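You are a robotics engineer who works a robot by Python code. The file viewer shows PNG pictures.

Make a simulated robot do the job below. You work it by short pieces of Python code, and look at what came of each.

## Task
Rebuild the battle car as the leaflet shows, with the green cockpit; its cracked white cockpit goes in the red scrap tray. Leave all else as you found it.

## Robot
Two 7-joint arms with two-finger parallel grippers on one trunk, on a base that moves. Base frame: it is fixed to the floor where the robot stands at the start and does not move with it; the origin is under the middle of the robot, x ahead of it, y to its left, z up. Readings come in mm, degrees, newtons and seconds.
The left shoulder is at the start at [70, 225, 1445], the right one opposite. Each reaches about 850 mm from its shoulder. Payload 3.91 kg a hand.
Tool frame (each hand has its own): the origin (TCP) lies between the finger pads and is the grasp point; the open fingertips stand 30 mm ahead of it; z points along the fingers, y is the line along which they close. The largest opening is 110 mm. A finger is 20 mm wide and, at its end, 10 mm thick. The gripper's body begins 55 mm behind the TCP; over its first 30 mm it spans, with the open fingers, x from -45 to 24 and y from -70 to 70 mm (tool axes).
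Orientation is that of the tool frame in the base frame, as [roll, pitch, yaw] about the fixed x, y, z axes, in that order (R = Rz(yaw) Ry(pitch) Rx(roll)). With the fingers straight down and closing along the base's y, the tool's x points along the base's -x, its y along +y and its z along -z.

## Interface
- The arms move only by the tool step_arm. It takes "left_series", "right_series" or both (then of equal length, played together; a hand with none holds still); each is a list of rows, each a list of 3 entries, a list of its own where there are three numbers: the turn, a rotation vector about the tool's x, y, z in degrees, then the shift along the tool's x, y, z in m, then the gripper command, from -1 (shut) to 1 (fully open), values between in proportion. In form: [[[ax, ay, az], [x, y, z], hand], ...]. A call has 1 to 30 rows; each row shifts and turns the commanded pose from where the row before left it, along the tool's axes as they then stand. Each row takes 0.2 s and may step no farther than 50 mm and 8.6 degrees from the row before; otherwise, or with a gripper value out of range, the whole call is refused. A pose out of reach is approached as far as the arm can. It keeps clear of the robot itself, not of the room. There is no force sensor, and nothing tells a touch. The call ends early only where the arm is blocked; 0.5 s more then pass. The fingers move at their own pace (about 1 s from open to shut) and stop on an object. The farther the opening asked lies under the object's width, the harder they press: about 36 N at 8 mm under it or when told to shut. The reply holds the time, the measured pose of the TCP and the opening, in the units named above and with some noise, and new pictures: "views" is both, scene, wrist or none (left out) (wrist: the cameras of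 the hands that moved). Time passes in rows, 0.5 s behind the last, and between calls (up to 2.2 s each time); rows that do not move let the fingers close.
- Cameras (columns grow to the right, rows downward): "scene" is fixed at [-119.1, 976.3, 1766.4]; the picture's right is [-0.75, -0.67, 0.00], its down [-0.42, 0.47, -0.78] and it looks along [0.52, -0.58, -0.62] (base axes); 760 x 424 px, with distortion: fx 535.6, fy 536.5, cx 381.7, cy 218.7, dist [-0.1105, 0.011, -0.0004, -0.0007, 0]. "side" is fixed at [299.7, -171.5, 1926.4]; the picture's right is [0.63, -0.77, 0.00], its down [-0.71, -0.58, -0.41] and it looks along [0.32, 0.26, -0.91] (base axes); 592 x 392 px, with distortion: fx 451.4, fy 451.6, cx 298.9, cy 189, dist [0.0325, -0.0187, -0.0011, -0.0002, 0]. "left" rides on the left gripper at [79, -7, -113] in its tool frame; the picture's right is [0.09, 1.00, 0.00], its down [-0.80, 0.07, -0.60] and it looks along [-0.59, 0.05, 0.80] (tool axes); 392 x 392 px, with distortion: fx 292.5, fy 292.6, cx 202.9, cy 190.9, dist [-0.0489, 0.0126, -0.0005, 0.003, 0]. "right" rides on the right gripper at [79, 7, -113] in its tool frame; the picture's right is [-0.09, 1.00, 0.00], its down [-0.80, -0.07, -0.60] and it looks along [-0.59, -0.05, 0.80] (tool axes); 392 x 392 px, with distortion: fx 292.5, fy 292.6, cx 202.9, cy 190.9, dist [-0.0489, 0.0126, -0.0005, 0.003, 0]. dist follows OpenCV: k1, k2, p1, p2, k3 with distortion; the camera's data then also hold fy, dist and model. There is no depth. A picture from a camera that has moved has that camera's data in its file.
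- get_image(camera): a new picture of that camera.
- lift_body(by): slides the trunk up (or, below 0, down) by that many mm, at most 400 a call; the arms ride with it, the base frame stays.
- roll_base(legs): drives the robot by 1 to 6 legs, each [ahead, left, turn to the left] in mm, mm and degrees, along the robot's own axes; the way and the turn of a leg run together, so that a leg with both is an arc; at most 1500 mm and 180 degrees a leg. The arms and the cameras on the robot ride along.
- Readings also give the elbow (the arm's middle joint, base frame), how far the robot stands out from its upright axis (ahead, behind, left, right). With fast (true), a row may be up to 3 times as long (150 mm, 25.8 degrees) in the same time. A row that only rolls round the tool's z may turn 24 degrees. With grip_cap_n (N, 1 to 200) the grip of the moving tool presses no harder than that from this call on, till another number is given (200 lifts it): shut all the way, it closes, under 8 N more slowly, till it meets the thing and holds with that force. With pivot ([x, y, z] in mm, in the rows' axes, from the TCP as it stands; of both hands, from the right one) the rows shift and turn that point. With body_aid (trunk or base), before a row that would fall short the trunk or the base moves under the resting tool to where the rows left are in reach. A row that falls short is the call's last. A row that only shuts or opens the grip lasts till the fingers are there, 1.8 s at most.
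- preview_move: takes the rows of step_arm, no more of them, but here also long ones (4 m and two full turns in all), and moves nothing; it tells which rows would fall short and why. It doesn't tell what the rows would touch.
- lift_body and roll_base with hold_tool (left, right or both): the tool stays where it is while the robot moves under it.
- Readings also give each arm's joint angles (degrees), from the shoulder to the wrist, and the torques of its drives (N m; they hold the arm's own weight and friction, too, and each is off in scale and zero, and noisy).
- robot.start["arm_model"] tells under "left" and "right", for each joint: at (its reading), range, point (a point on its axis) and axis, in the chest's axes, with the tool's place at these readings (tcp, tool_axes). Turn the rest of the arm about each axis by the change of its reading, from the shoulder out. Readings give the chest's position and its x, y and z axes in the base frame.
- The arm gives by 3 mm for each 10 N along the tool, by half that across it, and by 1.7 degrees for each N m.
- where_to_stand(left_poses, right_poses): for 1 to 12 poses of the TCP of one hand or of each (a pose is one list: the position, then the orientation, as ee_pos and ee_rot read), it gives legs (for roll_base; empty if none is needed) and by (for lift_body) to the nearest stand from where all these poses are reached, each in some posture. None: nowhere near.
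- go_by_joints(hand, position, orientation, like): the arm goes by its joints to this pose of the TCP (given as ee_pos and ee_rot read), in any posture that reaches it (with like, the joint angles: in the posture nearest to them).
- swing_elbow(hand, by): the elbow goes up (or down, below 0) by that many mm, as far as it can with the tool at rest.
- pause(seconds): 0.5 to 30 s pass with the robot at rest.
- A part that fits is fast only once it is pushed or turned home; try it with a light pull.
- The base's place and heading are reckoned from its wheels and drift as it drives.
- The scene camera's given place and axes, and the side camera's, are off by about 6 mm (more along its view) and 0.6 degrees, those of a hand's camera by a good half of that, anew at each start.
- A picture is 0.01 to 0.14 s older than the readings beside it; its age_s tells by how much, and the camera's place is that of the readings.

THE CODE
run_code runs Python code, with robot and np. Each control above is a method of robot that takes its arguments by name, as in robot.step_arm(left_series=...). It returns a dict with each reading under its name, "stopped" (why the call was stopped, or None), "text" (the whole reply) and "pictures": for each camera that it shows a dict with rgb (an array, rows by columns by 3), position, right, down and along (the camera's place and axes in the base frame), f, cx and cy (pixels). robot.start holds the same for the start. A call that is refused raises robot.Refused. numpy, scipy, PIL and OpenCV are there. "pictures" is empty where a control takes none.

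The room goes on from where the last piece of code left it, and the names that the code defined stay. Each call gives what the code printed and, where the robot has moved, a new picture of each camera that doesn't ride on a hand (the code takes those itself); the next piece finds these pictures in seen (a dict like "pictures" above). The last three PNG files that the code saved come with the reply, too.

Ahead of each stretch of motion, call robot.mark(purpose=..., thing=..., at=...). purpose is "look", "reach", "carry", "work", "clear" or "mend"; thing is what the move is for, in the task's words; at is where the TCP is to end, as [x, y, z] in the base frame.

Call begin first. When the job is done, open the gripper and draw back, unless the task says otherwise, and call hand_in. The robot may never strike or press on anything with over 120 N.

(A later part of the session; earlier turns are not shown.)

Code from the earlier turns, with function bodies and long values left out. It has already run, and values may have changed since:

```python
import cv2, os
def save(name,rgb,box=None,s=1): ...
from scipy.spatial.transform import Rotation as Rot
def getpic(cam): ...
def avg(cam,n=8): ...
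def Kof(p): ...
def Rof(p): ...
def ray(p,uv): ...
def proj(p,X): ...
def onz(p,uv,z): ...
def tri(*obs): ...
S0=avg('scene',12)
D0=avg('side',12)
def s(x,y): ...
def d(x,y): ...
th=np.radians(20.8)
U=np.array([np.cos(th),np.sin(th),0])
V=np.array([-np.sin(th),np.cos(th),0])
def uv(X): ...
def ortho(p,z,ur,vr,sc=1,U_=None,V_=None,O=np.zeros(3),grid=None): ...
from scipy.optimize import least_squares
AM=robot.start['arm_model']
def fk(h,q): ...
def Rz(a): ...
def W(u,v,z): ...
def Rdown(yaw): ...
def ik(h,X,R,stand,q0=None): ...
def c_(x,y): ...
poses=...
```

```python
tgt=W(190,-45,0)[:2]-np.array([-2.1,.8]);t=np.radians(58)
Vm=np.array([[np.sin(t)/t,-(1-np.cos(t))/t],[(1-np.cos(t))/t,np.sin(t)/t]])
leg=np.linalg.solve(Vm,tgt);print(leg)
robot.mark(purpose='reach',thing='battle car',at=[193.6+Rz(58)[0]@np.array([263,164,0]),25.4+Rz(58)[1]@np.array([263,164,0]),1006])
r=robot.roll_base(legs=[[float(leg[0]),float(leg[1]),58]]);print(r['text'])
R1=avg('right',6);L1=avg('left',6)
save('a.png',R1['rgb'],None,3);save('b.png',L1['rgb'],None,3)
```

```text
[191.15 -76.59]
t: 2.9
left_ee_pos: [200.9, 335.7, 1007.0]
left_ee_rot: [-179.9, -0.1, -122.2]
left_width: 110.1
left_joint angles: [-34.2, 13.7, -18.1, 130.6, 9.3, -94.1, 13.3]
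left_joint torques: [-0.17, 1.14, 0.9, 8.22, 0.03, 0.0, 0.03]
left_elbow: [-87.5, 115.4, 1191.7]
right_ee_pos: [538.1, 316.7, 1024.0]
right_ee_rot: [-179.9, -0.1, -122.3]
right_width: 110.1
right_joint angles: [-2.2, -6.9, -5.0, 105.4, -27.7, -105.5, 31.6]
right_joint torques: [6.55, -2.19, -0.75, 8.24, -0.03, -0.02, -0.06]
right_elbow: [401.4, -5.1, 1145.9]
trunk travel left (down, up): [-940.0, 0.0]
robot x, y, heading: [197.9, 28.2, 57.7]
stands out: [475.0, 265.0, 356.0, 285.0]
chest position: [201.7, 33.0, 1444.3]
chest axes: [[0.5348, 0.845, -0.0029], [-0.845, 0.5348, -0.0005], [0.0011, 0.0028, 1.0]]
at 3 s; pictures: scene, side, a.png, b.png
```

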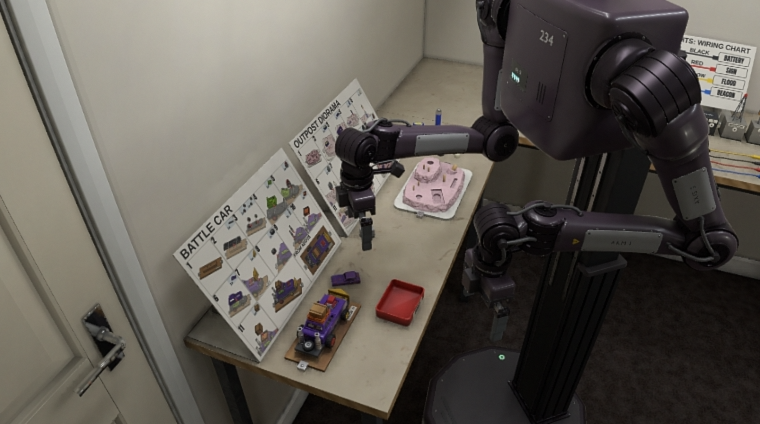

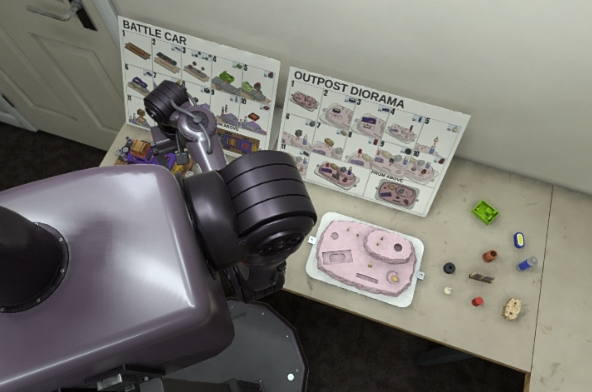

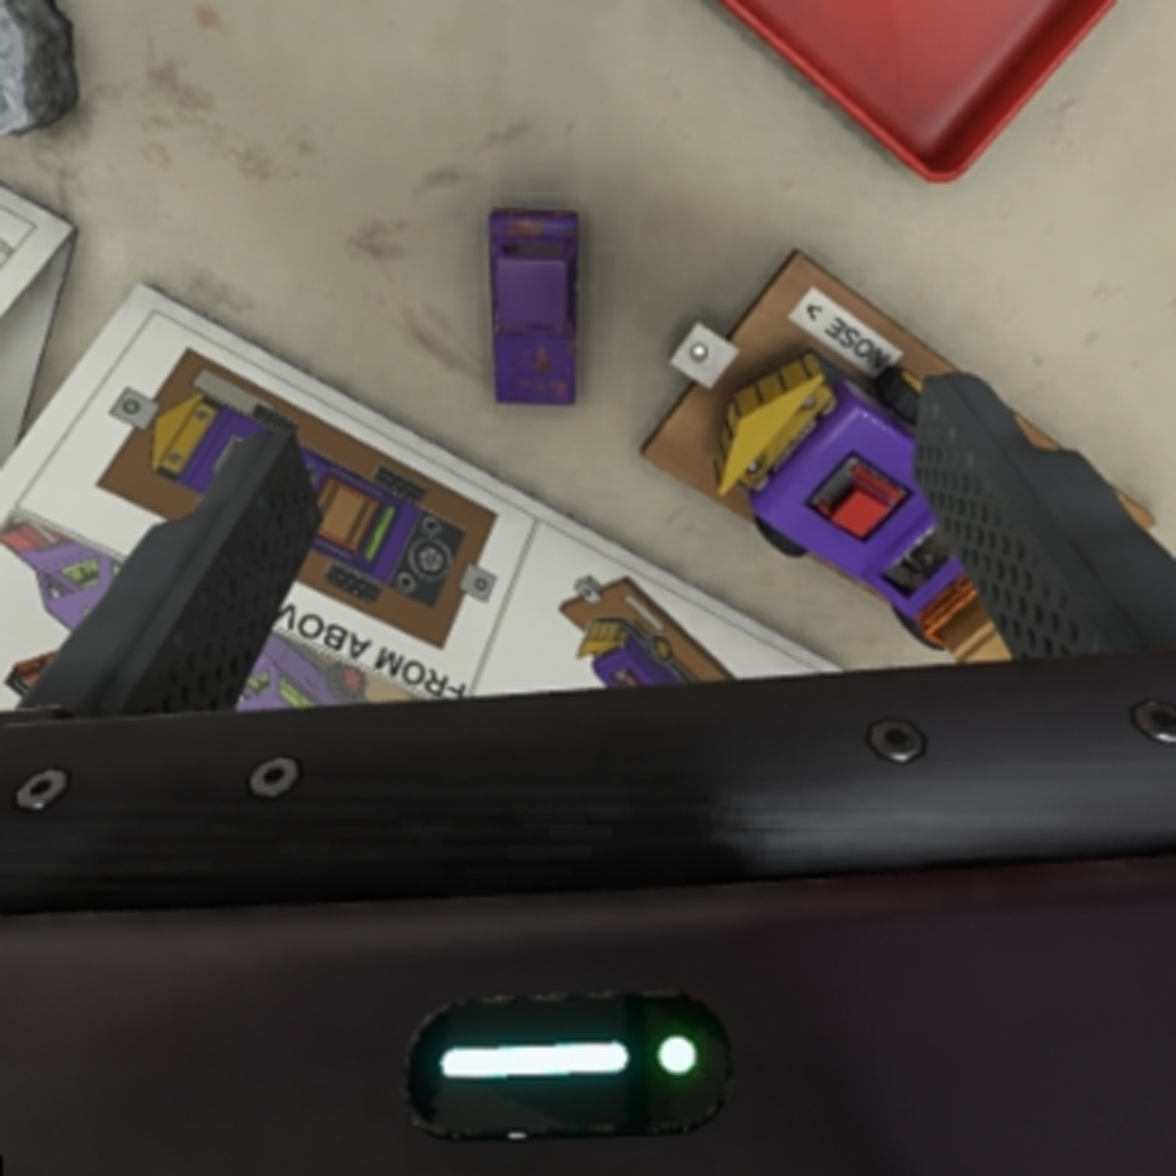

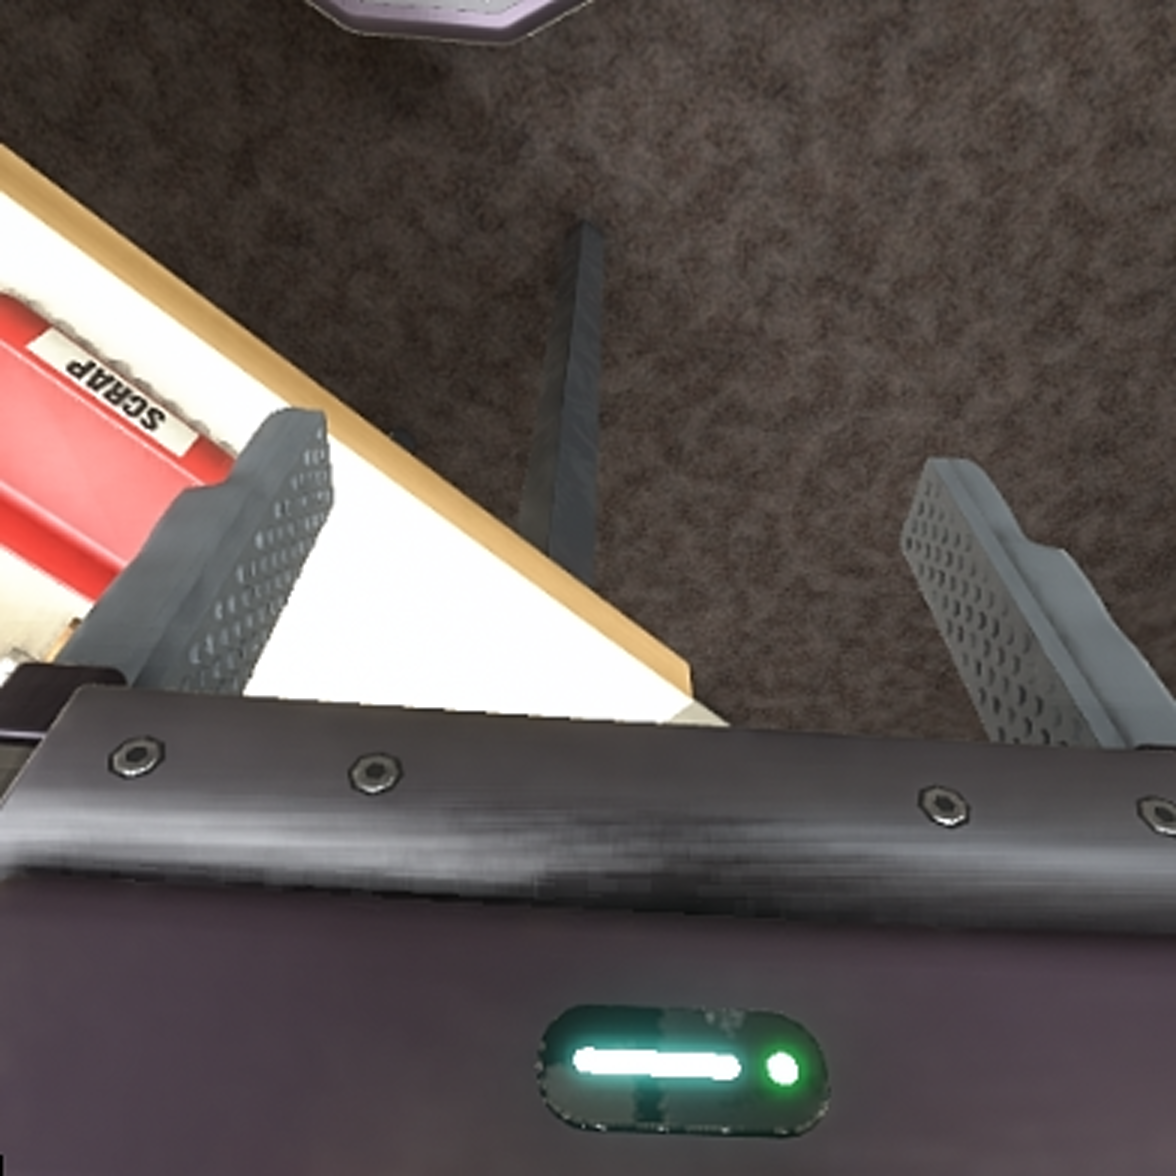

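```python
from scipy.spatial.transform import Slerp
from scipy.interpolate import PchipInterpolator
last=r
def pose(h,rr=None):
    rr=rr or last
    return np.array(rr[h+'_ee_pos'],float),Rot.from_euler('xyz',rr[h+'_ee_rot'],degrees=True).as_matrix()
def Rt(yaw,tilt=0): return Rdown(yaw)@Rot.from_euler('y',-tilt,degrees=True).as_matrix()
grip={'left':1.,'right':1.}
def path(p0,R0,wps,vmax=42,wmax=7.5,n=None):
    Ps=[p0]+[np.array(w[0],float) for w in wps];Rs=[R0]+[w[1] for w in wps]
    seg=[max(np.linalg.norm(Ps[i+1]-Ps[i])/vmax,np.degrees(Rot.from_matrix(Rs[i].T@Rs[i+1]).magnitude())/wmax,1e-3) for i in range(len(wps))]
    s_=np.r_[0,np.cumsum(seg)]
    N=max(n or 0,int(np.ceil(s_[-1]))+2)
    while True:
        w=np.ones(N)
        if N>=4: w[0]=w[-1]=.35;w[1]=w[-2]=.75
        elif N==3: w[0]=w[-1]=.6
        ss=np.clip(np.cumsum(w)/w.sum()*s_[-1],0,s_[-1])
        pp=PchipInterpolator(s_,np.array(Ps))(ss) if len(Ps)>2 else Ps[0]+np.outer(ss/s_[-1],Ps[1]-Ps[0])
        RR=Slerp(s_,Rot.from_matrix(np.array(Rs)))(ss).as_matrix()
        rows=[];p,R=p0,R0
        for a,b in zip(pp,RR):
            rows.append([Rot.from_matrix(R.T@b).as_rotvec(degrees=True).tolist(),(R.T@(a-p)/1000).tolist()]);p,R=a,b
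        if max(np.linalg.norm(x[0]) for x in rows)<8.5 and max(np.linalg.norm(x[1]) for x in rows)<.0495: return rows
        N+=1
def plan(left=None,right=None,gl=None,gr=None,vmax=42,wmax=7.5,start=None):
    d_={h:w for h,w in (('left',left),('right',right)) if w}
    st={h:(start[h] if start and h in start else pose(h)) for h in d_}
    N=max(len(path(*st[h],w,vmax,wmax)) for h,w in d_.items())
    rows={h:path(*st[h],w,vmax,wmax,N) for h,w in d_.items()}
    N=max(len(x) for x in rows.values());out={}
    for h in d_:
        g={'left':gl,'right':gr}[h];g=grip[h] if g is None else g
        x=rows[h]+[[[0,0,0],[0,0,0]]]*(N-len(rows[h]))
        out[h+'_series']=[[a,b,float(g)] for a,b in x]
    return out
def show(rr=None):
    rr=rr or last
    print('t',rr['t'],'stopped',rr['stopped'],'chest',rr['chest position'])
    for h in ('left','right'):
        print(' ',h,uv(np.array(rr[h+'_ee_pos'])),rr[h+'_ee_rot'],'w',rr[h+'_width'],'q',rr[h+'_joint angles'],'tq',rr[h+'_joint torques'])
def run(pl,**kw):
    global last
    last=robot.step_arm(views='none',**pl,**kw)
    for h in ('left','right'):
        if h+'_series' in pl: grip[h]=pl[h+'_series'][-1][2]
    show();return last
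TL=W(570,260,1100);TR=W(660,-10,1075)
pl=plan(left=[(TL,Rt(200.8,35))],right=[(TR,Rt(290.8))])
print(len(pl['left_series']),robot.preview_move(**pl)['text'])
```

```text
10 right hand would fall short: row 1, 2, 3, 4, 5, 6, 7, 8, 9, 10 (row 1: the arm would meet the robot's body; short by 5.0 mm and 2.0 degrees; another posture of the arm reaches the last pose; with body_aid the robot looks for a place from which the rows are in reach)
at 3 s; pictures: scene, side
```

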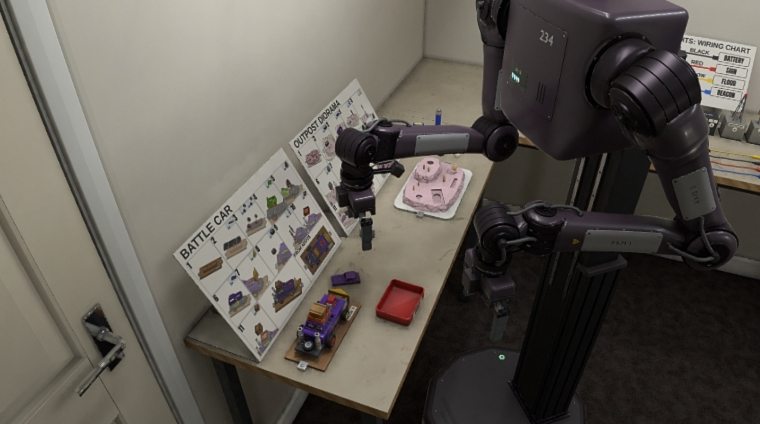

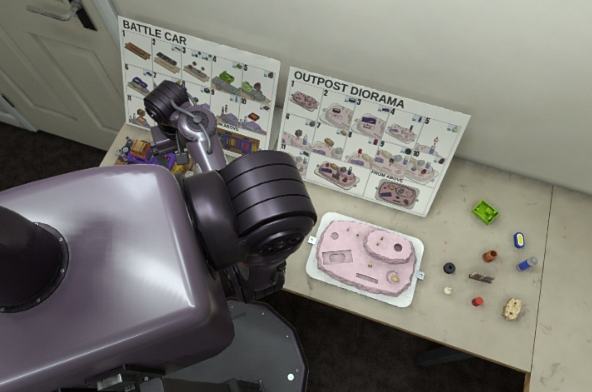

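```python
def pv(name,**k):
    pl=plan(**k);t=robot.preview_move(**pl)['text'];print(name,max(len(v) for v in pl.values()),t);return pl
p0,R0=pose('right')
pv('up',right=[(p0+[0,0,50],R0)])
pv('side',right=[(W(660,-10,1024),R0)])
pv('turn',right=[(p0,Rt(290.8))])
pv('turn-',right=[(p0,Rt(200.8))])
pv('side+turn',right=[(W(660,-10,1024),Rt(290.8))])
pv('tilt',right=[(W(680,-10,1075),Rt(290.8))])
pv('down',right=[(W(633,305,995),Rt(290.8))])
pv('left',left=[(TL,Rt(200.8,35))])
def pl12(X,R): return [*map(float,X),*map(float,Rot.from_matrix(R).as_euler('xyz',degrees=True))]
print(robot.where_to_stand(right_poses=[pl12(X,Rdown(y)) for h,X,y in poses[3:8]],left_poses=[pl12(X,Rdown(y)) for h,X,y in poses[:3]])['text'])
```

```text
up 4 right hand would fall short: row 1, 2, 3, 4 (row 1: the arm would meet the robot's body; short by 5.0 mm and 0.0 degrees; another posture of the arm reaches the last pose; with body_aid the robot looks for a place from which the rows are in reach)
side 5 right hand would fall short: row 1, 2, 3, 4, 5 (row 1: the arm would meet the robot's body; short by 5.0 mm and 0.0 degrees; another posture of the arm reaches the last pose; with body_aid the robot looks for a place from which the rows are in reach)
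turn 10 right hand would fall short: row 2, 3, 4, 5, 6, 7, 8, 9 (row 2: the arm would meet the robot's body; short by 0.0 mm and 5.0 degrees; another posture of the arm reaches the last pose; with body_aid the robot looks for a place from which the rows are in reach)
turn- 7 every row is in reach
side+turn 10 right hand would fall short: row 1, 2, 3, 4, 5, 6, 7, 8, 9, 10 (row 1: the arm would meet the robot's body; short by 4.0 mm and 2.0 degrees; another posture of the arm reaches the last pose; with body_aid the robot looks for a place from which the rows are in reach)
tilt 10 right hand would fall short: row 1, 2, 3, 4, 5, 6, 7, 8, 9, 10 (row 1: the arm would meet the robot's body; short by 5.0 mm and 2.0 degrees; another posture of the arm reaches the last pose; with body_aid the robot looks for a place from which the rows are in reach)
down 10 right hand would fall short: row 2, 3, 4, 5, 6, 7, 8, 9, 10 (row 2: the arm would meet the robot's body; short by 8.0 mm and 2.0 degrees; another posture of the arm reaches the last pose; with body_aid the robot looks for a place from which the rows are in reach)
left 9 every row is in reach
legs: [[150.0, 0.0, 0.0], [0.0, 0.0, -15.0]]
by: -300.0
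at 3 s; pictures: scene, side
```

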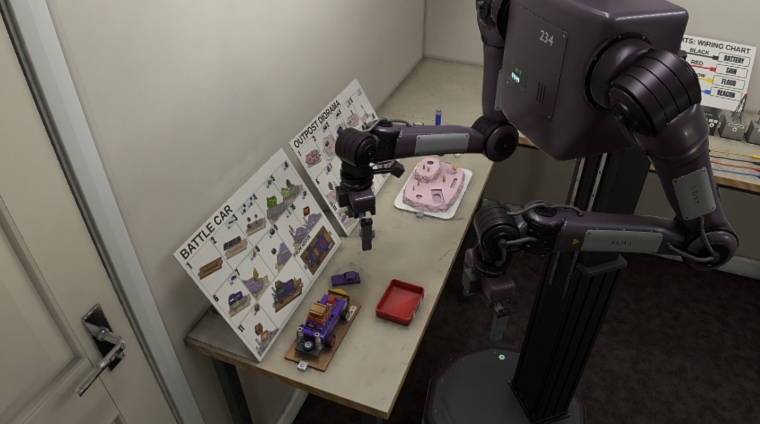

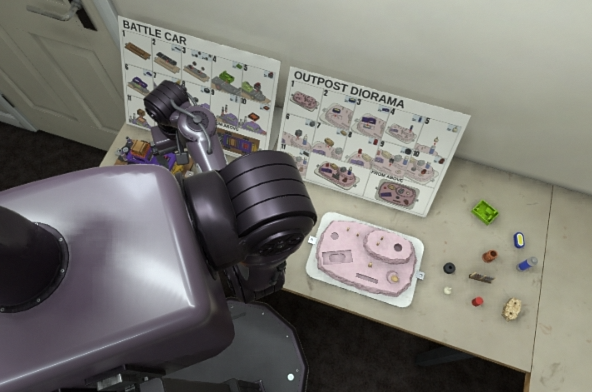

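```python
def wts(h,X,R,dz=0):
    r_=robot.where_to_stand(**{h+'_poses':[pl12(X+np.array([0,0,dz]),R)]})
    return (r_.get('legs'),r_.get('by'))
tests=[('left',W(633,295,885),290.8),('left',W(633,295,965),290.8),('left',W(633,295,885),110.8),('left',W(633,295,965),110.8),('left',W(520,440,965),290.8),
('right',W(633,305,885),290.8),('right',W(633,305,980),290.8),('right',W(633,305,885),110.8),('right',W(633,305,980),110.8),('right',W(505,165,900),320),('right',W(772,-583,862),82),('right',W(772,-583,960),82),('right',W(772,-583,862),262)]
for h,X,y in tests:
    print(h,uv(X),y,[wts(h,X,Rdown(y),dz) for dz in (60,110,160,220)])
```

```text
left [633. 295. 885.] 290.8 [([[75.0, -75.0, 0.0]], 0.0), ([[75.0, 0.0, 0.0]], 0.0), ([[75.0, 0.0, 0.0]], 0.0), ([[0.0, -75.0, 0.0]], 0.0)]
left [633. 295. 965.] 290.8 [([[75.0, 0.0, 0.0]], 0.0), ([[75.0, 0.0, 0.0]], 0.0), ([], -100.0), ([], -100.0)]
left [633. 295. 885.] 110.8 [([[75.0, -75.0, 0.0]], 0.0), ([[75.0, 0.0, 0.0]], 0.0), ([[75.0, 0.0, 0.0]], 0.0), ([], -100.0)]
left [633. 295. 965.] 110.8 [([[75.0, 0.0, 0.0]], 0.0), ([[75.0, 0.0, 0.0]], 0.0), ([], -100.0), ([], 0.0)]
left [520. 440. 965.] 290.8 [([], 0.0), ([], 0.0), ([], 0.0), ([[0.0, 0.0, -15.0]], 0.0)]
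right [633. 305. 885.] 290.8 [([[75.0, 0.0, 0.0]], -100.0), ([[75.0, 75.0, 0.0]], 0.0), ([[75.0, 0.0, 0.0]], 0.0), ([[0.0, 0.0, 15.0]], 0.0)]
right [633. 305. 980.] 290.8 [([[75.0, 0.0, 0.0]], 0.0), ([[75.0, 0.0, 0.0]], 0.0), ([[75.0, 0.0, 0.0]], 0.0), ([[75.0, 0.0, 0.0]], 0.0)]
right [633. 305. 885.] 110.8 [([[75.0, 0.0, 0.0]], -100.0), ([[75.0, 75.0, 0.0]], 0.0), ([[75.0, 0.0, 0.0]], 0.0), ([[75.0, 0.0, 0.0]], 0.0)]
right [633. 305. 980.] 110.8 [([[75.0, 0.0, 0.0]], 0.0), ([[75.0, 0.0, 0.0]], 0.0), ([[75.0, 0.0, 0.0]], 0.0), ([[75.0, 0.0, 0.0]], 0.0)]
right [505. 165. 900.] 320 [([], 0.0), ([], 0.0), ([], 0.0), ([], 0.0)]
right [ 772. -583.  862.] 82 [([[0.0, -150.0, 0.0]], 0.0), ([[0.0, -75.0, 0.0]], -100.0), ([[75.0, -75.0, 0.0]], 0.0), ([[0.0, -75.0, 0.0]], 0.0)]
right [ 772. -583.  960.] 82 [([[75.0, -75.0, 0.0]], 0.0), ([[0.0, -75.0, 0.0]], 0.0), ([[0.0, -75.0, 0.0]], 0.0), ([[0.0, -75.0, 0.0]], 0.0)]
right [ 772. -583.  862.] 262 [([[0.0, -150.0, 0.0]], 0.0), ([[0.0, -75.0, 0.0]], -100.0), ([[75.0, -75.0, 0.0]], 0.0), ([[0.0, -75.0, 0.0]], 0.0)]
at 3 s; pictures: scene, side
```

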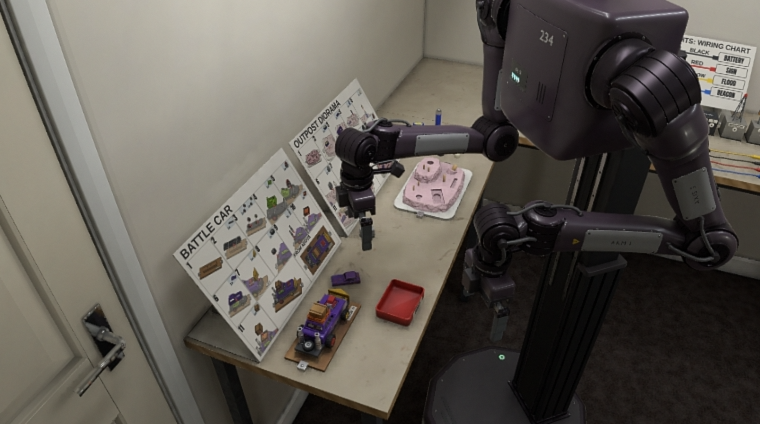

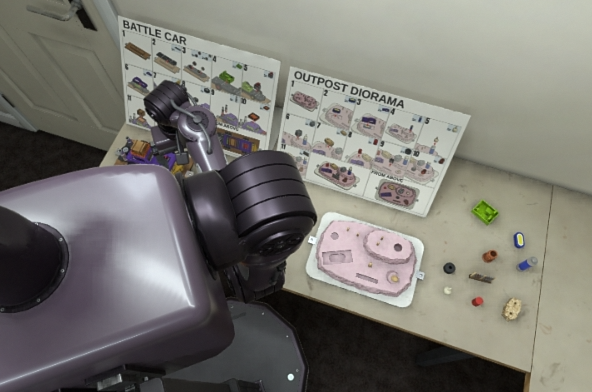

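```python
def longrows(h,wps,g=1):
    p,R=pose(h);rows=[]
    for a,b in wps:
        rows.append([Rot.from_matrix(R.T@b).as_rotvec(degrees=True).tolist(),(R.T@(a-p)/1000).tolist(),g]);p,R=a,b
    return {h+'_series':rows}
def pvl(name,h,wps,dz=0):
    t=robot.preview_move(**longrows(h,[(a+np.array([0,0,dz]),b) for a,b in wps]))['text'];print(name,dz,t)
for dz in (60,110,160):
    pvl('L290','left',[(W(570,260,990),Rt(200.8,35)),(W(633,295,975),Rt(290.8)),(W(633,295,885),Rt(290.8)),(W(633,295,965),Rt(290.8)),(W(520,440,965),Rt(290.8))],dz)
    pvl('L110','left',[(W(570,260,990),Rt(200.8,35)),(W(633,295,975),Rt(110.8)),(W(633,295,885),Rt(110.8)),(W(633,295,965),Rt(110.8)),(W(520,440,965),Rt(110.8))],dz)
    pvl('R290','right',[(W(615,105,990-dz),Rt(237.7)),(W(633,200,990-dz),Rt(290.8)),(W(633,305,970),Rt(290.8)),(W(633,305,885),Rt(290.8))],dz)
    pvl('R110','right',[(W(615,105,1024-dz),Rt(170)),(W(633,305,970),Rt(110.8)),(W(633,305,885),Rt(110.8))],dz)
    pvl('Rg82','right',[(W(615,105,980-dz),Rt(237.7)),(W(650,0,980-dz),Rt(320)),(W(700,-300,950),Rt(30)),(W(772,-583,950),Rt(82)),(W(772,-583,862),Rt(82))],dz)
    pvl('Rg262','right',[(W(615,105,1024-dz),Rt(200)),(W(700,-300,950),Rt(200)),(W(772,-583,950),Rt(262)),(W(772,-583,862),Rt(262))],dz)
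```

```text
L290 60 left hand would fall short: row 2, 3, 4 (row 2: the arm would meet the robot's body; short by 12.0 mm and 15.0 degrees; another posture of the arm reaches the last pose; with body_aid the robot looks for a place from which the rows are in reach)
L110 60 every row is in reach
R290 60 right hand would fall short: row 2, 3, 4 (row 2: the arm would meet the robot's body; short by 68.0 mm and 38.0 degrees; another posture of the arm reaches the last pose; with body_aid the robot looks for a place from which the rows are in reach)
R110 60 right hand would fall short: row 2, 3 (row 2: the arm would meet the robot's body; short by 59.0 mm and 16.0 degrees; the last pose is in reach with the trunk moved by -50.0 mm; with body_aid the robot looks for a place from which the rows are in reach)
Rg82 60 right hand would fall short: row 2, 3, 4 (row 2: the arm would meet the robot's body; short by 92.0 mm and 69.0 degrees; another posture of the arm reaches the last pose; with body_aid the robot looks for a place from which the rows are in reach)
Rg262 60 right hand would fall short: row 2, 3, 4 (row 2: the arm would meet the robot's body; short by 202.0 mm and 0.0 degrees; another posture of the arm reaches the last pose; with body_aid the robot looks for a place from which the rows are in reach)
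L290 110 left hand would fall short: row 3, 4 (row 3: the arm would meet the robot's body; short by 79.0 mm and 0.0 degrees; another posture of the arm reaches the last pose; with body_aid the robot looks for a place from which the rows are in reach)
L110 110 left hand would fall short: row 2 (row 2: the arm would meet the robot's body; short by 65.0 mm and 83.0 degrees; another posture of the arm reaches the last pose; with body_aid the robot looks for a place from which the rows are in reach)
R290 110 right hand would fall short: row 2, 3, 4 (row 2: the arm would meet the robot's body; short by 68.0 mm and 38.0 degrees; another posture of the arm reaches the last pose; with body_aid the robot looks for a place from which the rows are in reach)
R110 110 right hand would fall short: row 2, 3 (row 2: the arm would meet the robot's body; short by 36.0 mm and 10.0 degrees; another posture of the arm reaches the last pose; with body_aid the robot looks for a place from which the rows are in reach)
Rg82 110 right hand would fall short: row 2, 3, 4 (row 2: the arm would meet the robot's body; short by 92.0 mm and 69.0 degrees; another posture of the arm reaches the last pose; with body_aid the robot looks for a place from which the rows are in reach)
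Rg262 110 right hand would fall short: row 2, 3, 4 (row 2: the arm would meet the robot's body; short by 225.0 mm and 0.0 degrees; another posture of the arm reaches the last pose; with body_aid the robot looks for a place from which the rows are in reach)
L290 160 left hand would fall short: row 1, 3 (row 1: the arm would meet the robot's body; short by 25.0 mm and 4.0 degrees; another posture of the arm reaches the last pose; with body_aid the robot looks for a place from which the rows are in reach)
L110 160 left hand would fall short: row 1, 2, 3 (row 1: the arm would meet the robot's body; short by 25.0 mm and 4.0 degrees; another posture of the arm reaches the last pose; with body_aid the robot looks for a place from which the rows are in reach)
R290 160 right hand would fall short: row 2, 3, 4 (row 2: the arm would meet the robot's body; short by 68.0 mm and 38.0 degrees; another posture of the arm reaches the last pose; with body_aid the robot looks for a place from which the rows are in reach)
R110 160 right hand would fall short: row 2, 3 (row 2: the arm would meet the robot's body; short by 11.0 mm and 3.0 degrees; another posture of the arm reaches the last pose; with body_aid the robot looks for a place from which the rows are in reach)
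Rg82 160 right hand would fall short: row 2, 3, 4 (row 2: the arm would meet the robot's body; short by 92.0 mm and 69.0 degrees; another posture of the arm reaches the last pose; with body_aid the robot looks for a place from which the rows are in reach)
Rg262 160 right hand would fall short: row 2, 3, 4 (row 2: the arm would meet the robot's body; short by 242.0 mm and 0.0 degrees; another posture of the arm reaches the last pose; with body_aid the robot looks for a place from which the rows are in reach)
at 3 s; pictures: scene, side
```

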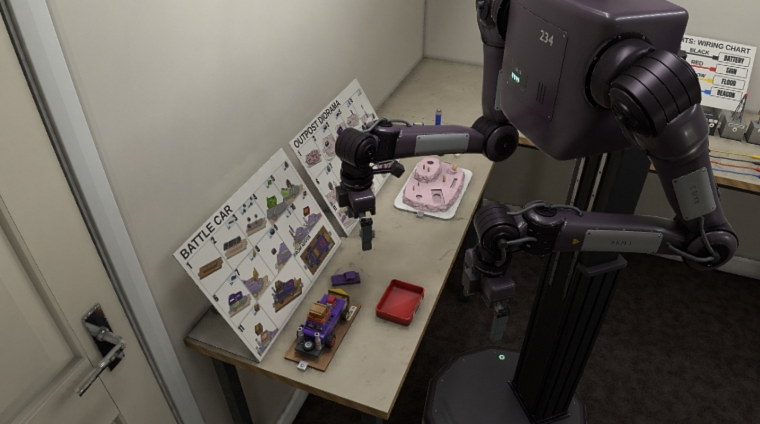

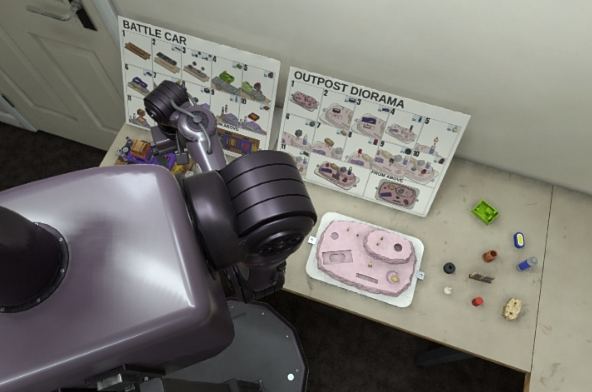

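```python
import re
def short(t): 
    m=re.search(r'row (\d+): (.*?); short by ([\d.]+) mm and ([\d.]+)',t)
    return 'OK' if not m else f'r{m[1]} {m[2][-22:]} {m[3]}mm {m[4]}deg'
def pq(h,wps,dz=0): return short(robot.preview_move(**longrows(h,[(a+np.array([0,0,dz]),b) for a,b in wps]))['text'])
p0,R0=pose('right');Fw=Rz(57.7)[:,0];Lf=Rz(57.7)[:,1]
for dzz in (0,-40,-80,-120):
    print('dz',dzz,'turn+',pq('right',[(p0+[0,0,dzz-.1],R0),(p0+[0,0,dzz],Rt(237.7+100))]))
for tilt in (10,20,30):
    print('tilt',tilt,pq('right',[(p0,Rt(237.7,tilt)),(p0,Rz(100)@Rz(-100)@Rt(237.7,tilt)@Rz(-100))]))
for yaw in (237.7,200,170,130):
    print(yaw,[ (n,pq('right',[(p0+[0,0,-.1],Rt(yaw)),(p0+dd,Rt(yaw))])) for n,dd in (('up',np.array([0,0,100.])),('fw',Fw*150),('left',Lf*100),('right',-Lf*150),('back',-Fw*100))])
```

```text
dz 0 turn+ r2  meet the robot's body 0.0mm 100.0deg
dz -40 turn+ r2  meet the robot's body 0.0mm 85.0deg
dz -80 turn+ OK
dz -120 turn+ OK
tilt 10 r2  meet the robot's body 0.0mm 55.0deg
tilt 20 OK
tilt 30 OK
237.7 [('up', "r2  meet the robot's body 98.0mm 0.0deg"), ('fw', 'OK'), ('left', 'OK'), ('right', "r2  meet the robot's body 145.0mm 0.0deg"), ('back', 'OK')]
200 [('up', 'r2 (1 is at the shoulder) 33.0mm 0.0deg'), ('fw', 'OK'), ('left', 'OK'), ('right', 'OK'), ('back', 'OK')]
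170 [('up', 'r2 (1 is at the shoulder) 32.0mm 0.0deg'), ('fw', 'OK'), ('left', 'OK'), ('right', 'OK'), ('back', 'OK')]
130 [('up', 'r2 (1 is at the shoulder) 35.0mm 0.0deg'), ('fw', 'OK'), ('left', 'OK'), ('right', 'OK'), ('back', 'OK')]
at 3 s; pictures: scene, side
```

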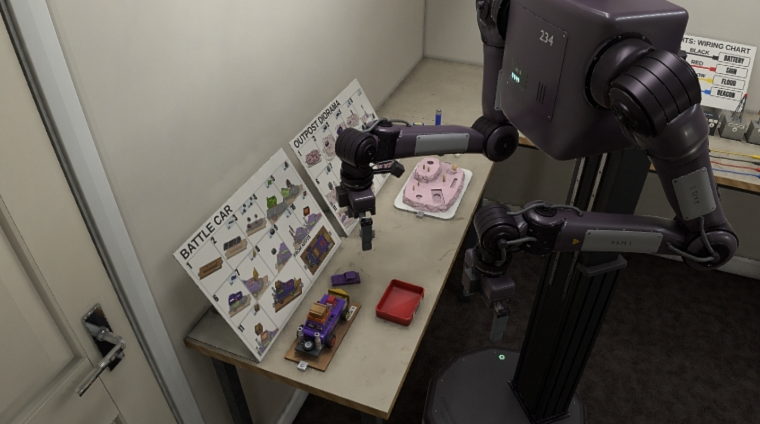

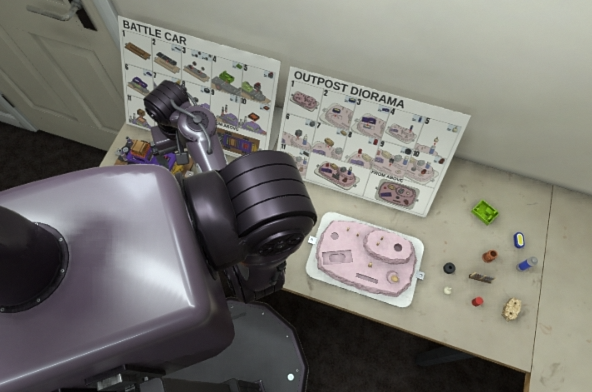

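```python
def simT(bu,bv,hd,dz):
    cur=np.array([*last['robot x, y, heading'][:2],0.]);ch=last['robot x, y, heading'][2]
    Rr=Rz(ch-hd);b=W(bu,bv,0)
    return lambda X,R:(cur+Rr@(X-b)+np.array([0,0,dz]),Rr@R)
print(uv(np.array([*last['robot x, y, heading'][:2],0.])))
def test_car(st,yaw=110.8):
    T=simT(*st);p0,R0=pose('right')
    return pq('right',[(p0,Rt(180)),T(W(633,305,885),Rt(yaw)),T(W(633,305,965),Rt(yaw)),T(W(633,305,885),Rt(yaw))])
def test_green(st):
    T=simT(*st);p0,R0=pose('right')
    return pq('right',[(p0,Rt(180)),T(W(700,-350,940),Rt(170,25)),T(W(740,-500,940),Rt(150,25)@Rz(-100)),T(W(772,-583,940),Rt(262)),T(W(772,-583,862),Rt(262))])
for bu,bv in ((195,-44),(240,-44),(240,-10),(280,-10)):
    for hd in (57.7,68):
        for dz in (110,170):
            st=(bu,bv,hd,dz);print(st,'car',test_car(st),'| green',test_green(st))
```

```text
[195.02 -43.91   0.  ]
(195, -44, 57.7, 110) car r2  meet the robot's body 67.0mm 22.0deg | green r2  meet the robot's body 92.0mm 6.0deg
(195, -44, 57.7, 170) car r2  meet the robot's body 46.0mm 16.0deg | green r2  meet the robot's body 93.0mm 6.0deg
(195, -44, 68, 110) car OK | green r2  meet the robot's body 213.0mm 13.0deg
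(195, -44, 68, 170) car OK | green r2  meet the robot's body 219.0mm 13.0deg
(240, -44, 57.7, 110) car r2  meet the robot's body 63.0mm 21.0deg | green r2  meet the robot's body 125.0mm 7.0deg
(240, -44, 57.7, 170) car r2  meet the robot's body 57.0mm 19.0deg | green r2  meet the robot's body 134.0mm 7.0deg
(240, -44, 68, 110) car OK | green r2  meet the robot's body 206.0mm 13.0deg
(240, -44, 68, 170) car r3 (1 is at the shoulder) 9.0mm 0.0deg | green r2  meet the robot's body 216.0mm 13.0deg
(240, -10, 57.7, 110) car r2  meet the robot's body 30.0mm 12.0deg | green r2  meet the robot's body 170.0mm 9.0deg
(240, -10, 57.7, 170) car r2  meet the robot's body 18.0mm 7.0deg | green r2  meet the robot's body 174.0mm 9.0deg
(240, -10, 68, 110) car OK | green r2  meet the robot's body 248.0mm 14.0deg
(240, -10, 68, 170) car r3 (1 is at the shoulder) 24.0mm 0.0deg | green r2  meet the robot's body 259.0mm 14.0deg
(280, -10, 57.7, 110) car r2  meet the robot's body 27.0mm 10.0deg | green r2  meet the robot's body 175.0mm 10.0deg
(280, -10, 57.7, 170) car r2  meet the robot's body 18.0mm 7.0deg | green r2  meet the robot's body 182.0mm 10.0deg
(280, -10, 68, 110) car OK | green r2  meet the robot's body 239.0mm 13.0deg
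(280, -10, 68, 170) car r3 (1 is at the shoulder) 29.0mm 0.0deg | green r2  meet the robot's body 135.0mm 7.0deg
at 3 s; pictures: scene, side
```

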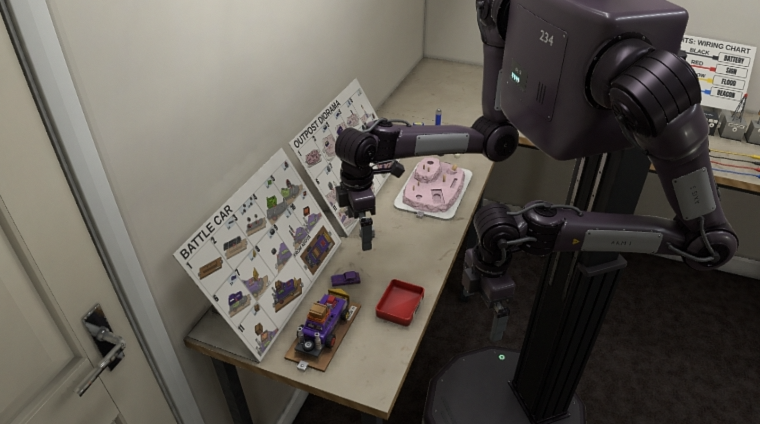

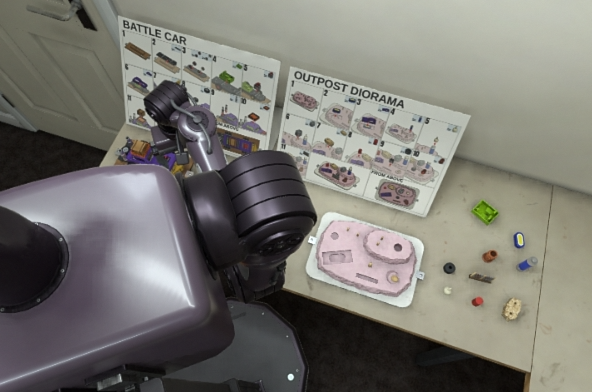

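```python
def Ro(yaw,tilt=0,az=0):
    ax=np.array([np.sin(np.radians(az)),-np.cos(np.radians(az)),0])
    return Rot.from_rotvec(ax*np.radians(tilt)).as_matrix()@Rdown(yaw)
print(np.abs(Ro(200.8,35,20.8)-Rt(200.8,35)).max())
def both(seq,T):
    L=[T(*a) for a,b in seq];R_=[T(*b) for a,b in seq]
    return robot.preview_move(**longrows('left',L),**longrows('right',R_))['text']
def sh2(t):
    o=[]
    for m in re.finditer(r'(left|right) hand would fall short: row ([\d, ]+) \(row (\d+): (.*?); short by ([\d.]+) mm and ([\d.]+)',t):
        o.append(f'{m[1]} [{m[2]}] {m[4][-40:]} {m[5]}mm {m[6]}d')
    return ' || '.join(o) or t[:60]
Lk=(W(570,270,980),Rt(200.8,35));Rw=(W(640,20,950),Rt(170))
La=(W(633,295,960),Rt(110.8));Ld=(W(633,295,885),Rt(110.8));Lp=(W(470,420,950),Rt(130))
Ra=(W(633,305,955),Rt(110.8));Rd=(W(633,305,885),Rt(110.8));Rtr=(W(510,160,885),Rt(130))
g1=(W(650,-50,940),Ro(150,15,50));g2=(W(690,-300,940),Ro(185,25,10));g3=(W(735,-500,940),Ro(235,15,-20));Ga=(W(772,-583,930),Rt(262));Gd=(W(772,-583,862),Rt(262))
seq=[(Lk,Rw),(La,Rw),(Ld,Rw),(La,Rw),(Lp,Rw),(Lp,Ra),(Lp,Rd),(Lp,Ra),(Lp,Rtr),(Lp,g1),(Lp,g2),(Lp,g3),(Lp,Ga),(Lp,Gd),(Lp,Ga),(Lp,g3),(Lp,g2),(Lp,g1),(Lp,Ra),(Lp,Rd)]
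for st in [(195,-44,63,110),(240,-25,62,110),(240,-25,65,110),(240,-25,62,80),(270,-25,63,110),(270,-25,63,80),(270,-25,66,80),(270,-25,63,50),(300,-25,65,60),(300,-25,68,60)]:
    print(st,sh2(both(seq,simT(*st))))
```

```text
1.1102230246251565e-16
(195, -44, 63, 110) left [2] the arm would meet the robot's body 56.0mm 74.0d || right [7, 10, 11, 12, 17, 18, 19, 20] the arm would meet the robot's body 27.0mm 0.0d
(240, -25, 62, 110) left [2] the arm would meet the robot's body 61.0mm 82.0d || right [7, 11, 12, 17, 18, 19, 20] the arm would meet the robot's body 57.0mm 0.0d
(240, -25, 65, 110) left [2] the arm would meet the robot's body 62.0mm 83.0d || right [10, 11, 12, 17, 18, 19, 20] the arm would meet the robot's body 22.0mm 2.0d
(240, -25, 62, 80) right [6, 7, 8, 10, 19, 20] the arm would meet the robot's body 4.0mm 1.0d
(270, -25, 63, 110) left [2] the arm would meet the robot's body 64.0mm 86.0d || right [7, 11, 12, 13, 14, 15, 16, 17, 18, 20] the arm would meet the robot's body 34.0mm 0.0d
(270, -25, 63, 80) right [7, 8, 10, 19, 20] the arm would meet the robot's body 58.0mm 0.0d
(270, -25, 66, 80) right [10, 17] the arm would meet the robot's body 8.0mm 1.0d
(270, -25, 63, 50) right [6, 7, 8, 19, 20] the arm would meet the robot's body 4.0mm 1.0d
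(300, -25, 65, 60) right [7, 17, 20] the arm would meet the robot's body 21.0mm 0.0d
(300, -25, 68, 60) right [11, 17, 18] the arm would meet the robot's body 82.0mm 13.0d
at 3 s; pictures: scene, side
```

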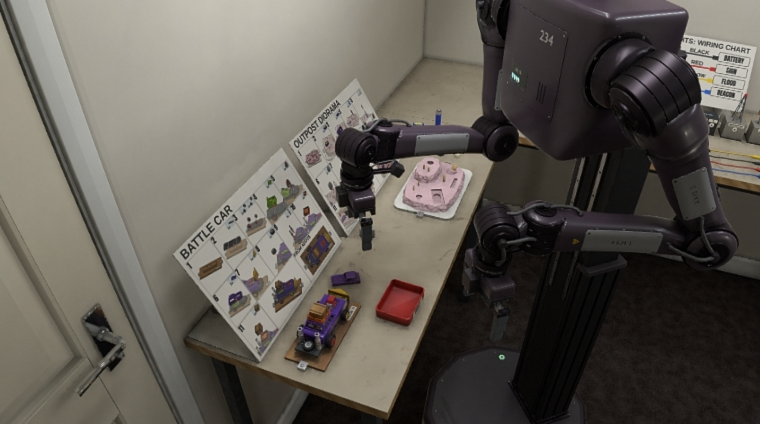

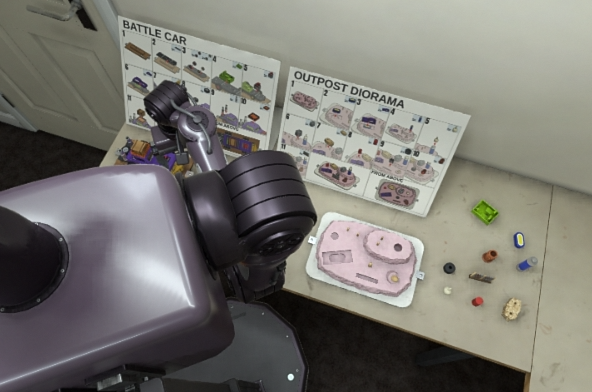

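```python
Lk2=(W(600,285,975),Ro(150,18,20))
Rdm=(W(633,320,870),Rt(110.8));Ldm=(W(633,280,870),Rt(110.8));Ram=(W(633,320,965),Rt(110.8))
g1=(W(640,0,940),Ro(125,10,50));g2=(W(700,-250,940),Ro(140,25,10));g3=(W(735,-450,935),Ro(215,25,-20))
seq=[(Lk,Rw),(Lk2,Rw),(La,Rw),(Ldm,Rw),(La,Rw),(Lp,Rw),(Lp,Ram),(Lp,Rdm),(Lp,Ra),(Lp,Rtr),(Lp,g1),(Lp,g2),(Lp,g3),(Lp,Ga),(Lp,Gd),(Lp,Ga),(Lp,g3),(Lp,g2),(Lp,g1),(Lp,Ram),(Lp,Rdm)]
for st in [(270,-25,66,80),(270,-25,69,80),(270,-10,67,80),(270,-10,70,80),(250,-10,67,80),(290,-10,69,70),(290,10,68,70),(270,10,67,80),(290,0,72,60)]:
    print(st,sh2(both(seq,simT(*st))))
```

```text
(270, -25, 66, 80) right [8, 12, 18, 21] the arm would meet the robot's body 55.0mm 0.0d
(270, -25, 69, 80) left [2, 3, 4, 5, 6, 7, 8] the arm would meet the robot's body 8.0mm 14.0d || right [7, 18] the arm would meet the other arm 27.0mm 5.0d
(270, -10, 67, 80) right [12, 18] the arm would meet the robot's body 212.0mm 20.0d
(270, -10, 70, 80) left [2, 3, 4, 5, 6, 7, 8] the arm would meet the robot's body 9.0mm 16.0d || right [7, 12, 13, 14, 15, 16, 17, 18, 19] the arm would meet the other arm 21.0mm 4.0d
(250, -10, 67, 80) left [2, 3, 4, 5, 6, 7] the arm would meet the robot's body 4.0mm 8.0d || right [7, 12, 13, 14, 15, 16, 17, 18, 19, 21] the arm would meet the other arm 158.0mm 31.0d
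(290, -10, 69, 70) right [12, 18] the arm would meet the robot's body 204.0mm 19.0d
(290, 10, 68, 70) right [12, 18, 19, 20, 21] the arm would meet the robot's body 238.0mm 23.0d
(270, 10, 67, 80) right [12, 13, 14, 15, 16, 17, 18, 19] the arm would meet the robot's body 256.0mm 25.0d
(290, 0, 72, 60) right [12, 19, 20, 21] the arm would meet the robot's body 225.0mm 22.0d
at 3 s; pictures: scene, side
```

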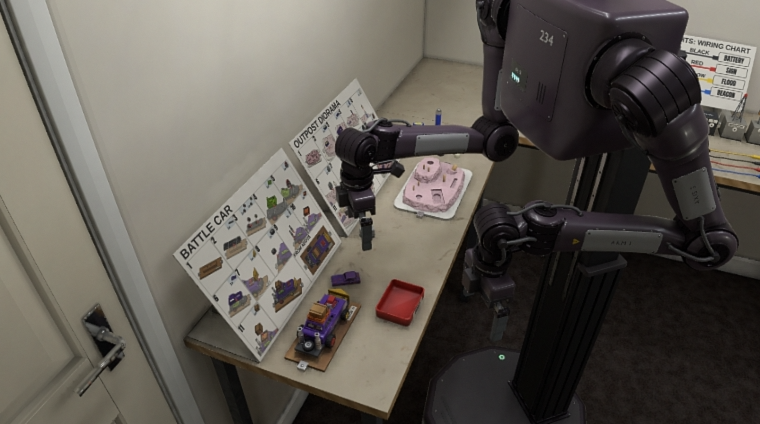

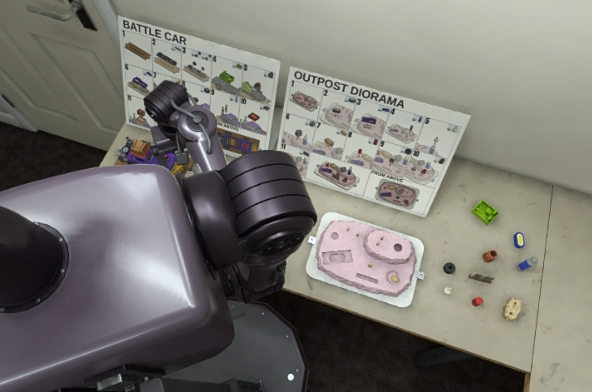

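```python
import time,itertools
HP=np.array([[x,y,30] for x in(-10,10) for y in(-40,40)]+[[x,y,35] for x in(-30,30) for y in(-22,22)]+[[x,y,z] for x in(-45,24) for y in(-75,75) for z in(-55,-90)]+[[105,y,z] for y in(-25,25) for z in(-100,-140)],float)
def clear(X,R,pts=HP):
    Q=X+pts@R.T;u=Q@U;v=Q@V;z=Q[:,2]
    dn=((712+(z-835)*.56)-u)*.872
    dv=np.maximum(-445-v,v-412);dzz=z-1095
    return np.max([dn,dv,dzz],0).min()
def pathclear(wps):
    m=1e9
    for (a,Ra_),(b,Rb_) in zip(wps[:-1],wps[1:]):
        sl=Slerp([0,1],Rot.from_matrix([Ra_,Rb_]))
        for t_ in np.linspace(0,1,9): m=min(m,clear(a+(b-a)*t_,sl(t_).as_matrix()))
    return m
st=(275,-10,67.5,72);T=simT(*st)
rng=np.random.default_rng(0);t0=time.time();good=[];n=0
while time.time()-t0<50 and len(good)<8:
    par=[(rng.uniform(620,720),0,rng.uniform(915,945),rng.uniform(100,150),rng.uniform(0,20),rng.uniform(20,80)),
         (rng.uniform(650,730),-230,rng.uniform(925,950),rng.uniform(100,190),rng.uniform(0,30),rng.uniform(-10,40)),
         (rng.uniform(680,760),-450,rng.uniform(920,945),rng.uniform(150,240),rng.uniform(0,30),rng.uniform(-40,0))]
    gs=[(W(*p[:3]),Ro(*p[3:])) for p in par]
    cl=pathclear([Rtr]+gs+[Ga])
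    if cl<25: continue
    n+=1
    w=[Rw,Ra,Rd,Ra,Rtr]+gs+[Ga,Gd,Ga]+gs[::-1]+[Ram,Rdm]
    res=pq('right',[T(*x) for x in w])
    if res=='OK': good.append(par);print(np.round(par).tolist(),round(cl))
    elif n<15: print(res)
print(n)
```

```text
0
at 3 s; pictures: none, as the robot has not moved
```

```python
print([round(clear(*x)) for x in (Rw,Ra,Rd,Rtr,Ga,Gd,g1,g2,g3,Lk,La,Ld)])
t0=time.time();good=[];n=0
while time.time()-t0<60 and len(good)<8:
    par=[(rng.uniform(600,690),0,rng.uniform(915,960),rng.uniform(100,150),rng.uniform(0,20),rng.uniform(20,80)),
         (rng.uniform(600,700),-230,rng.uniform(930,970),rng.uniform(100,190),rng.uniform(0,30),rng.uniform(-40,40)),
         (rng.uniform(620,700),-470,rng.uniform(930,970),rng.uniform(120,240),rng.uniform(0,30),rng.uniform(-60,0))]
    gs=[(W(*p[:3]),Ro(*p[3:])) for p in par]
    cl=pathclear([Rtr]+gs+[Ga])
    if cl<22: continue
    n+=1
    w=[Rw,Ra,Rd,Ra,Rtr]+gs+[Ga,Gd,Ga]+gs[::-1]+[Ram,Rdm]
    res=pq('right',[T(*x) for x in w])
    if res=='OK': good.append(par);print(np.round(par).tolist(),round(cl))
    elif n<15: print(res)
print(n)
```

```text
[70, 78, 44, 150, 62, 62, 63, 14, -14, 150, 80, 44]
r12  meet the robot's body 3.0mm 2.0deg
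r7  meet the robot's body 192.0mm 39.0deg
r7  meet the robot's body 189.0mm 19.0deg
r6  meet the robot's body 22.0mm 2.0deg
r13  meet the robot's body 43.0mm 13.0deg
r7  meet the robot's body 161.0mm 12.0deg
r7  meet the robot's body 125.0mm 10.0deg
r7  meet the robot's body 231.0mm 16.0deg
r8  meet the robot's body 231.0mm 43.0deg
r7  meet the robot's body 139.0mm 26.0deg
r7  meet the robot's body 160.0mm 15.0deg
r6  meet the robot's body 23.0mm 2.0deg
r7  meet the robot's body 200.0mm 35.0deg
r7  meet the robot's body 189.0mm 26.0deg
14
at 3 s; pictures: scene, side
```

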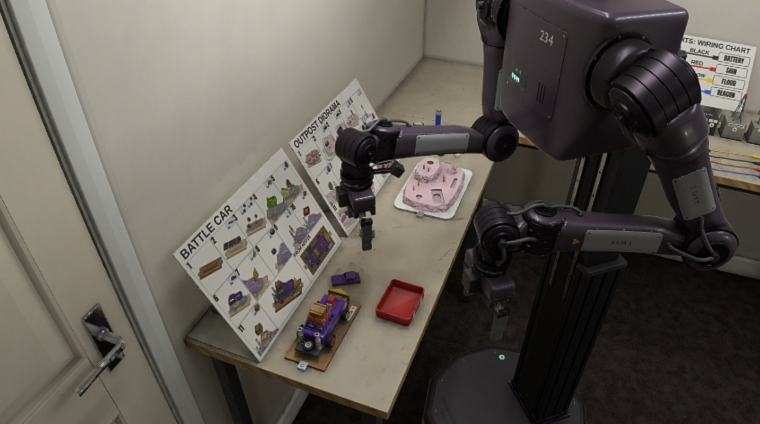

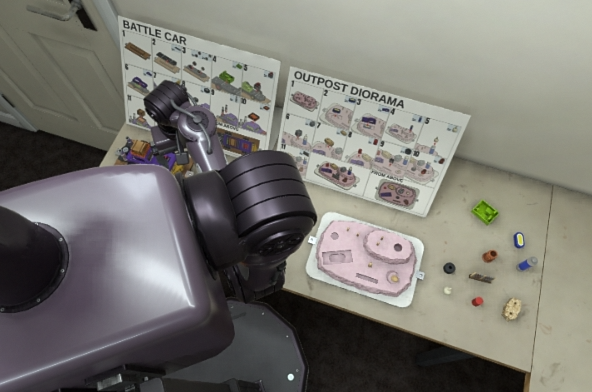

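```python
for st in [(275,-10,67.5,72),(245,-15,66.5,85)]:
  T=simT(*st)
  for u_,z_,yaw in [(670,930,100),(620,930,100),(690,970,100),(670,930,70)]:
    w=[Rw,(W(u_,50,z_),Rt(yaw+10)),(W(u_,-100,z_),Rt(yaw)),(W(u_,-250,z_),Rt(yaw-10)),(W(u_,-400,z_),Rt(yaw-10)),(W(u_,-520,z_),Rt(yaw-10)),(Ga[0],Rt(82)),(Gd[0],Rt(82)),(Ga[0],Rt(82)),(Ga[0],Rt(170)),(Ga[0],Rt(262)),(Gd[0],Rt(262))]
    t0=time.time();print(st,u_,z_,yaw,sh2(robot.preview_move(**longrows('right',[T(*x) for x in w]))['text']),round(time.time()-t0,1))
```

```text
(275, -10, 67.5, 72) 670 930 100 right [3] the arm would meet the robot's body 61.0mm 4.0d 1.4
(275, -10, 67.5, 72) 620 930 100 right [3, 4, 5, 6, 7, 8, 9, 10, 11, 12] the arm would meet the robot's body 55.0mm 3.0d 7.6
(275, -10, 67.5, 72) 690 970 100 right [3] the arm would meet the robot's body 19.0mm 1.0d 1.3
(275, -10, 67.5, 72) 670 930 70 right [3] the arm would meet the robot's body 49.0mm 3.0d 1.6
(245, -15, 66.5, 85) 670 930 100 right [3] the arm would meet the robot's body 26.0mm 2.0d 1.5
(245, -15, 66.5, 85) 620 930 100 right [3] the arm would meet the robot's body 47.0mm 3.0d 1.4
(245, -15, 66.5, 85) 690 970 100 every row is in reach 0.6
(245, -15, 66.5, 85) 670 930 70 right [3] the arm would meet the robot's body 11.0mm 1.0d 1.3
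at 3 s; pictures: scene, side
```

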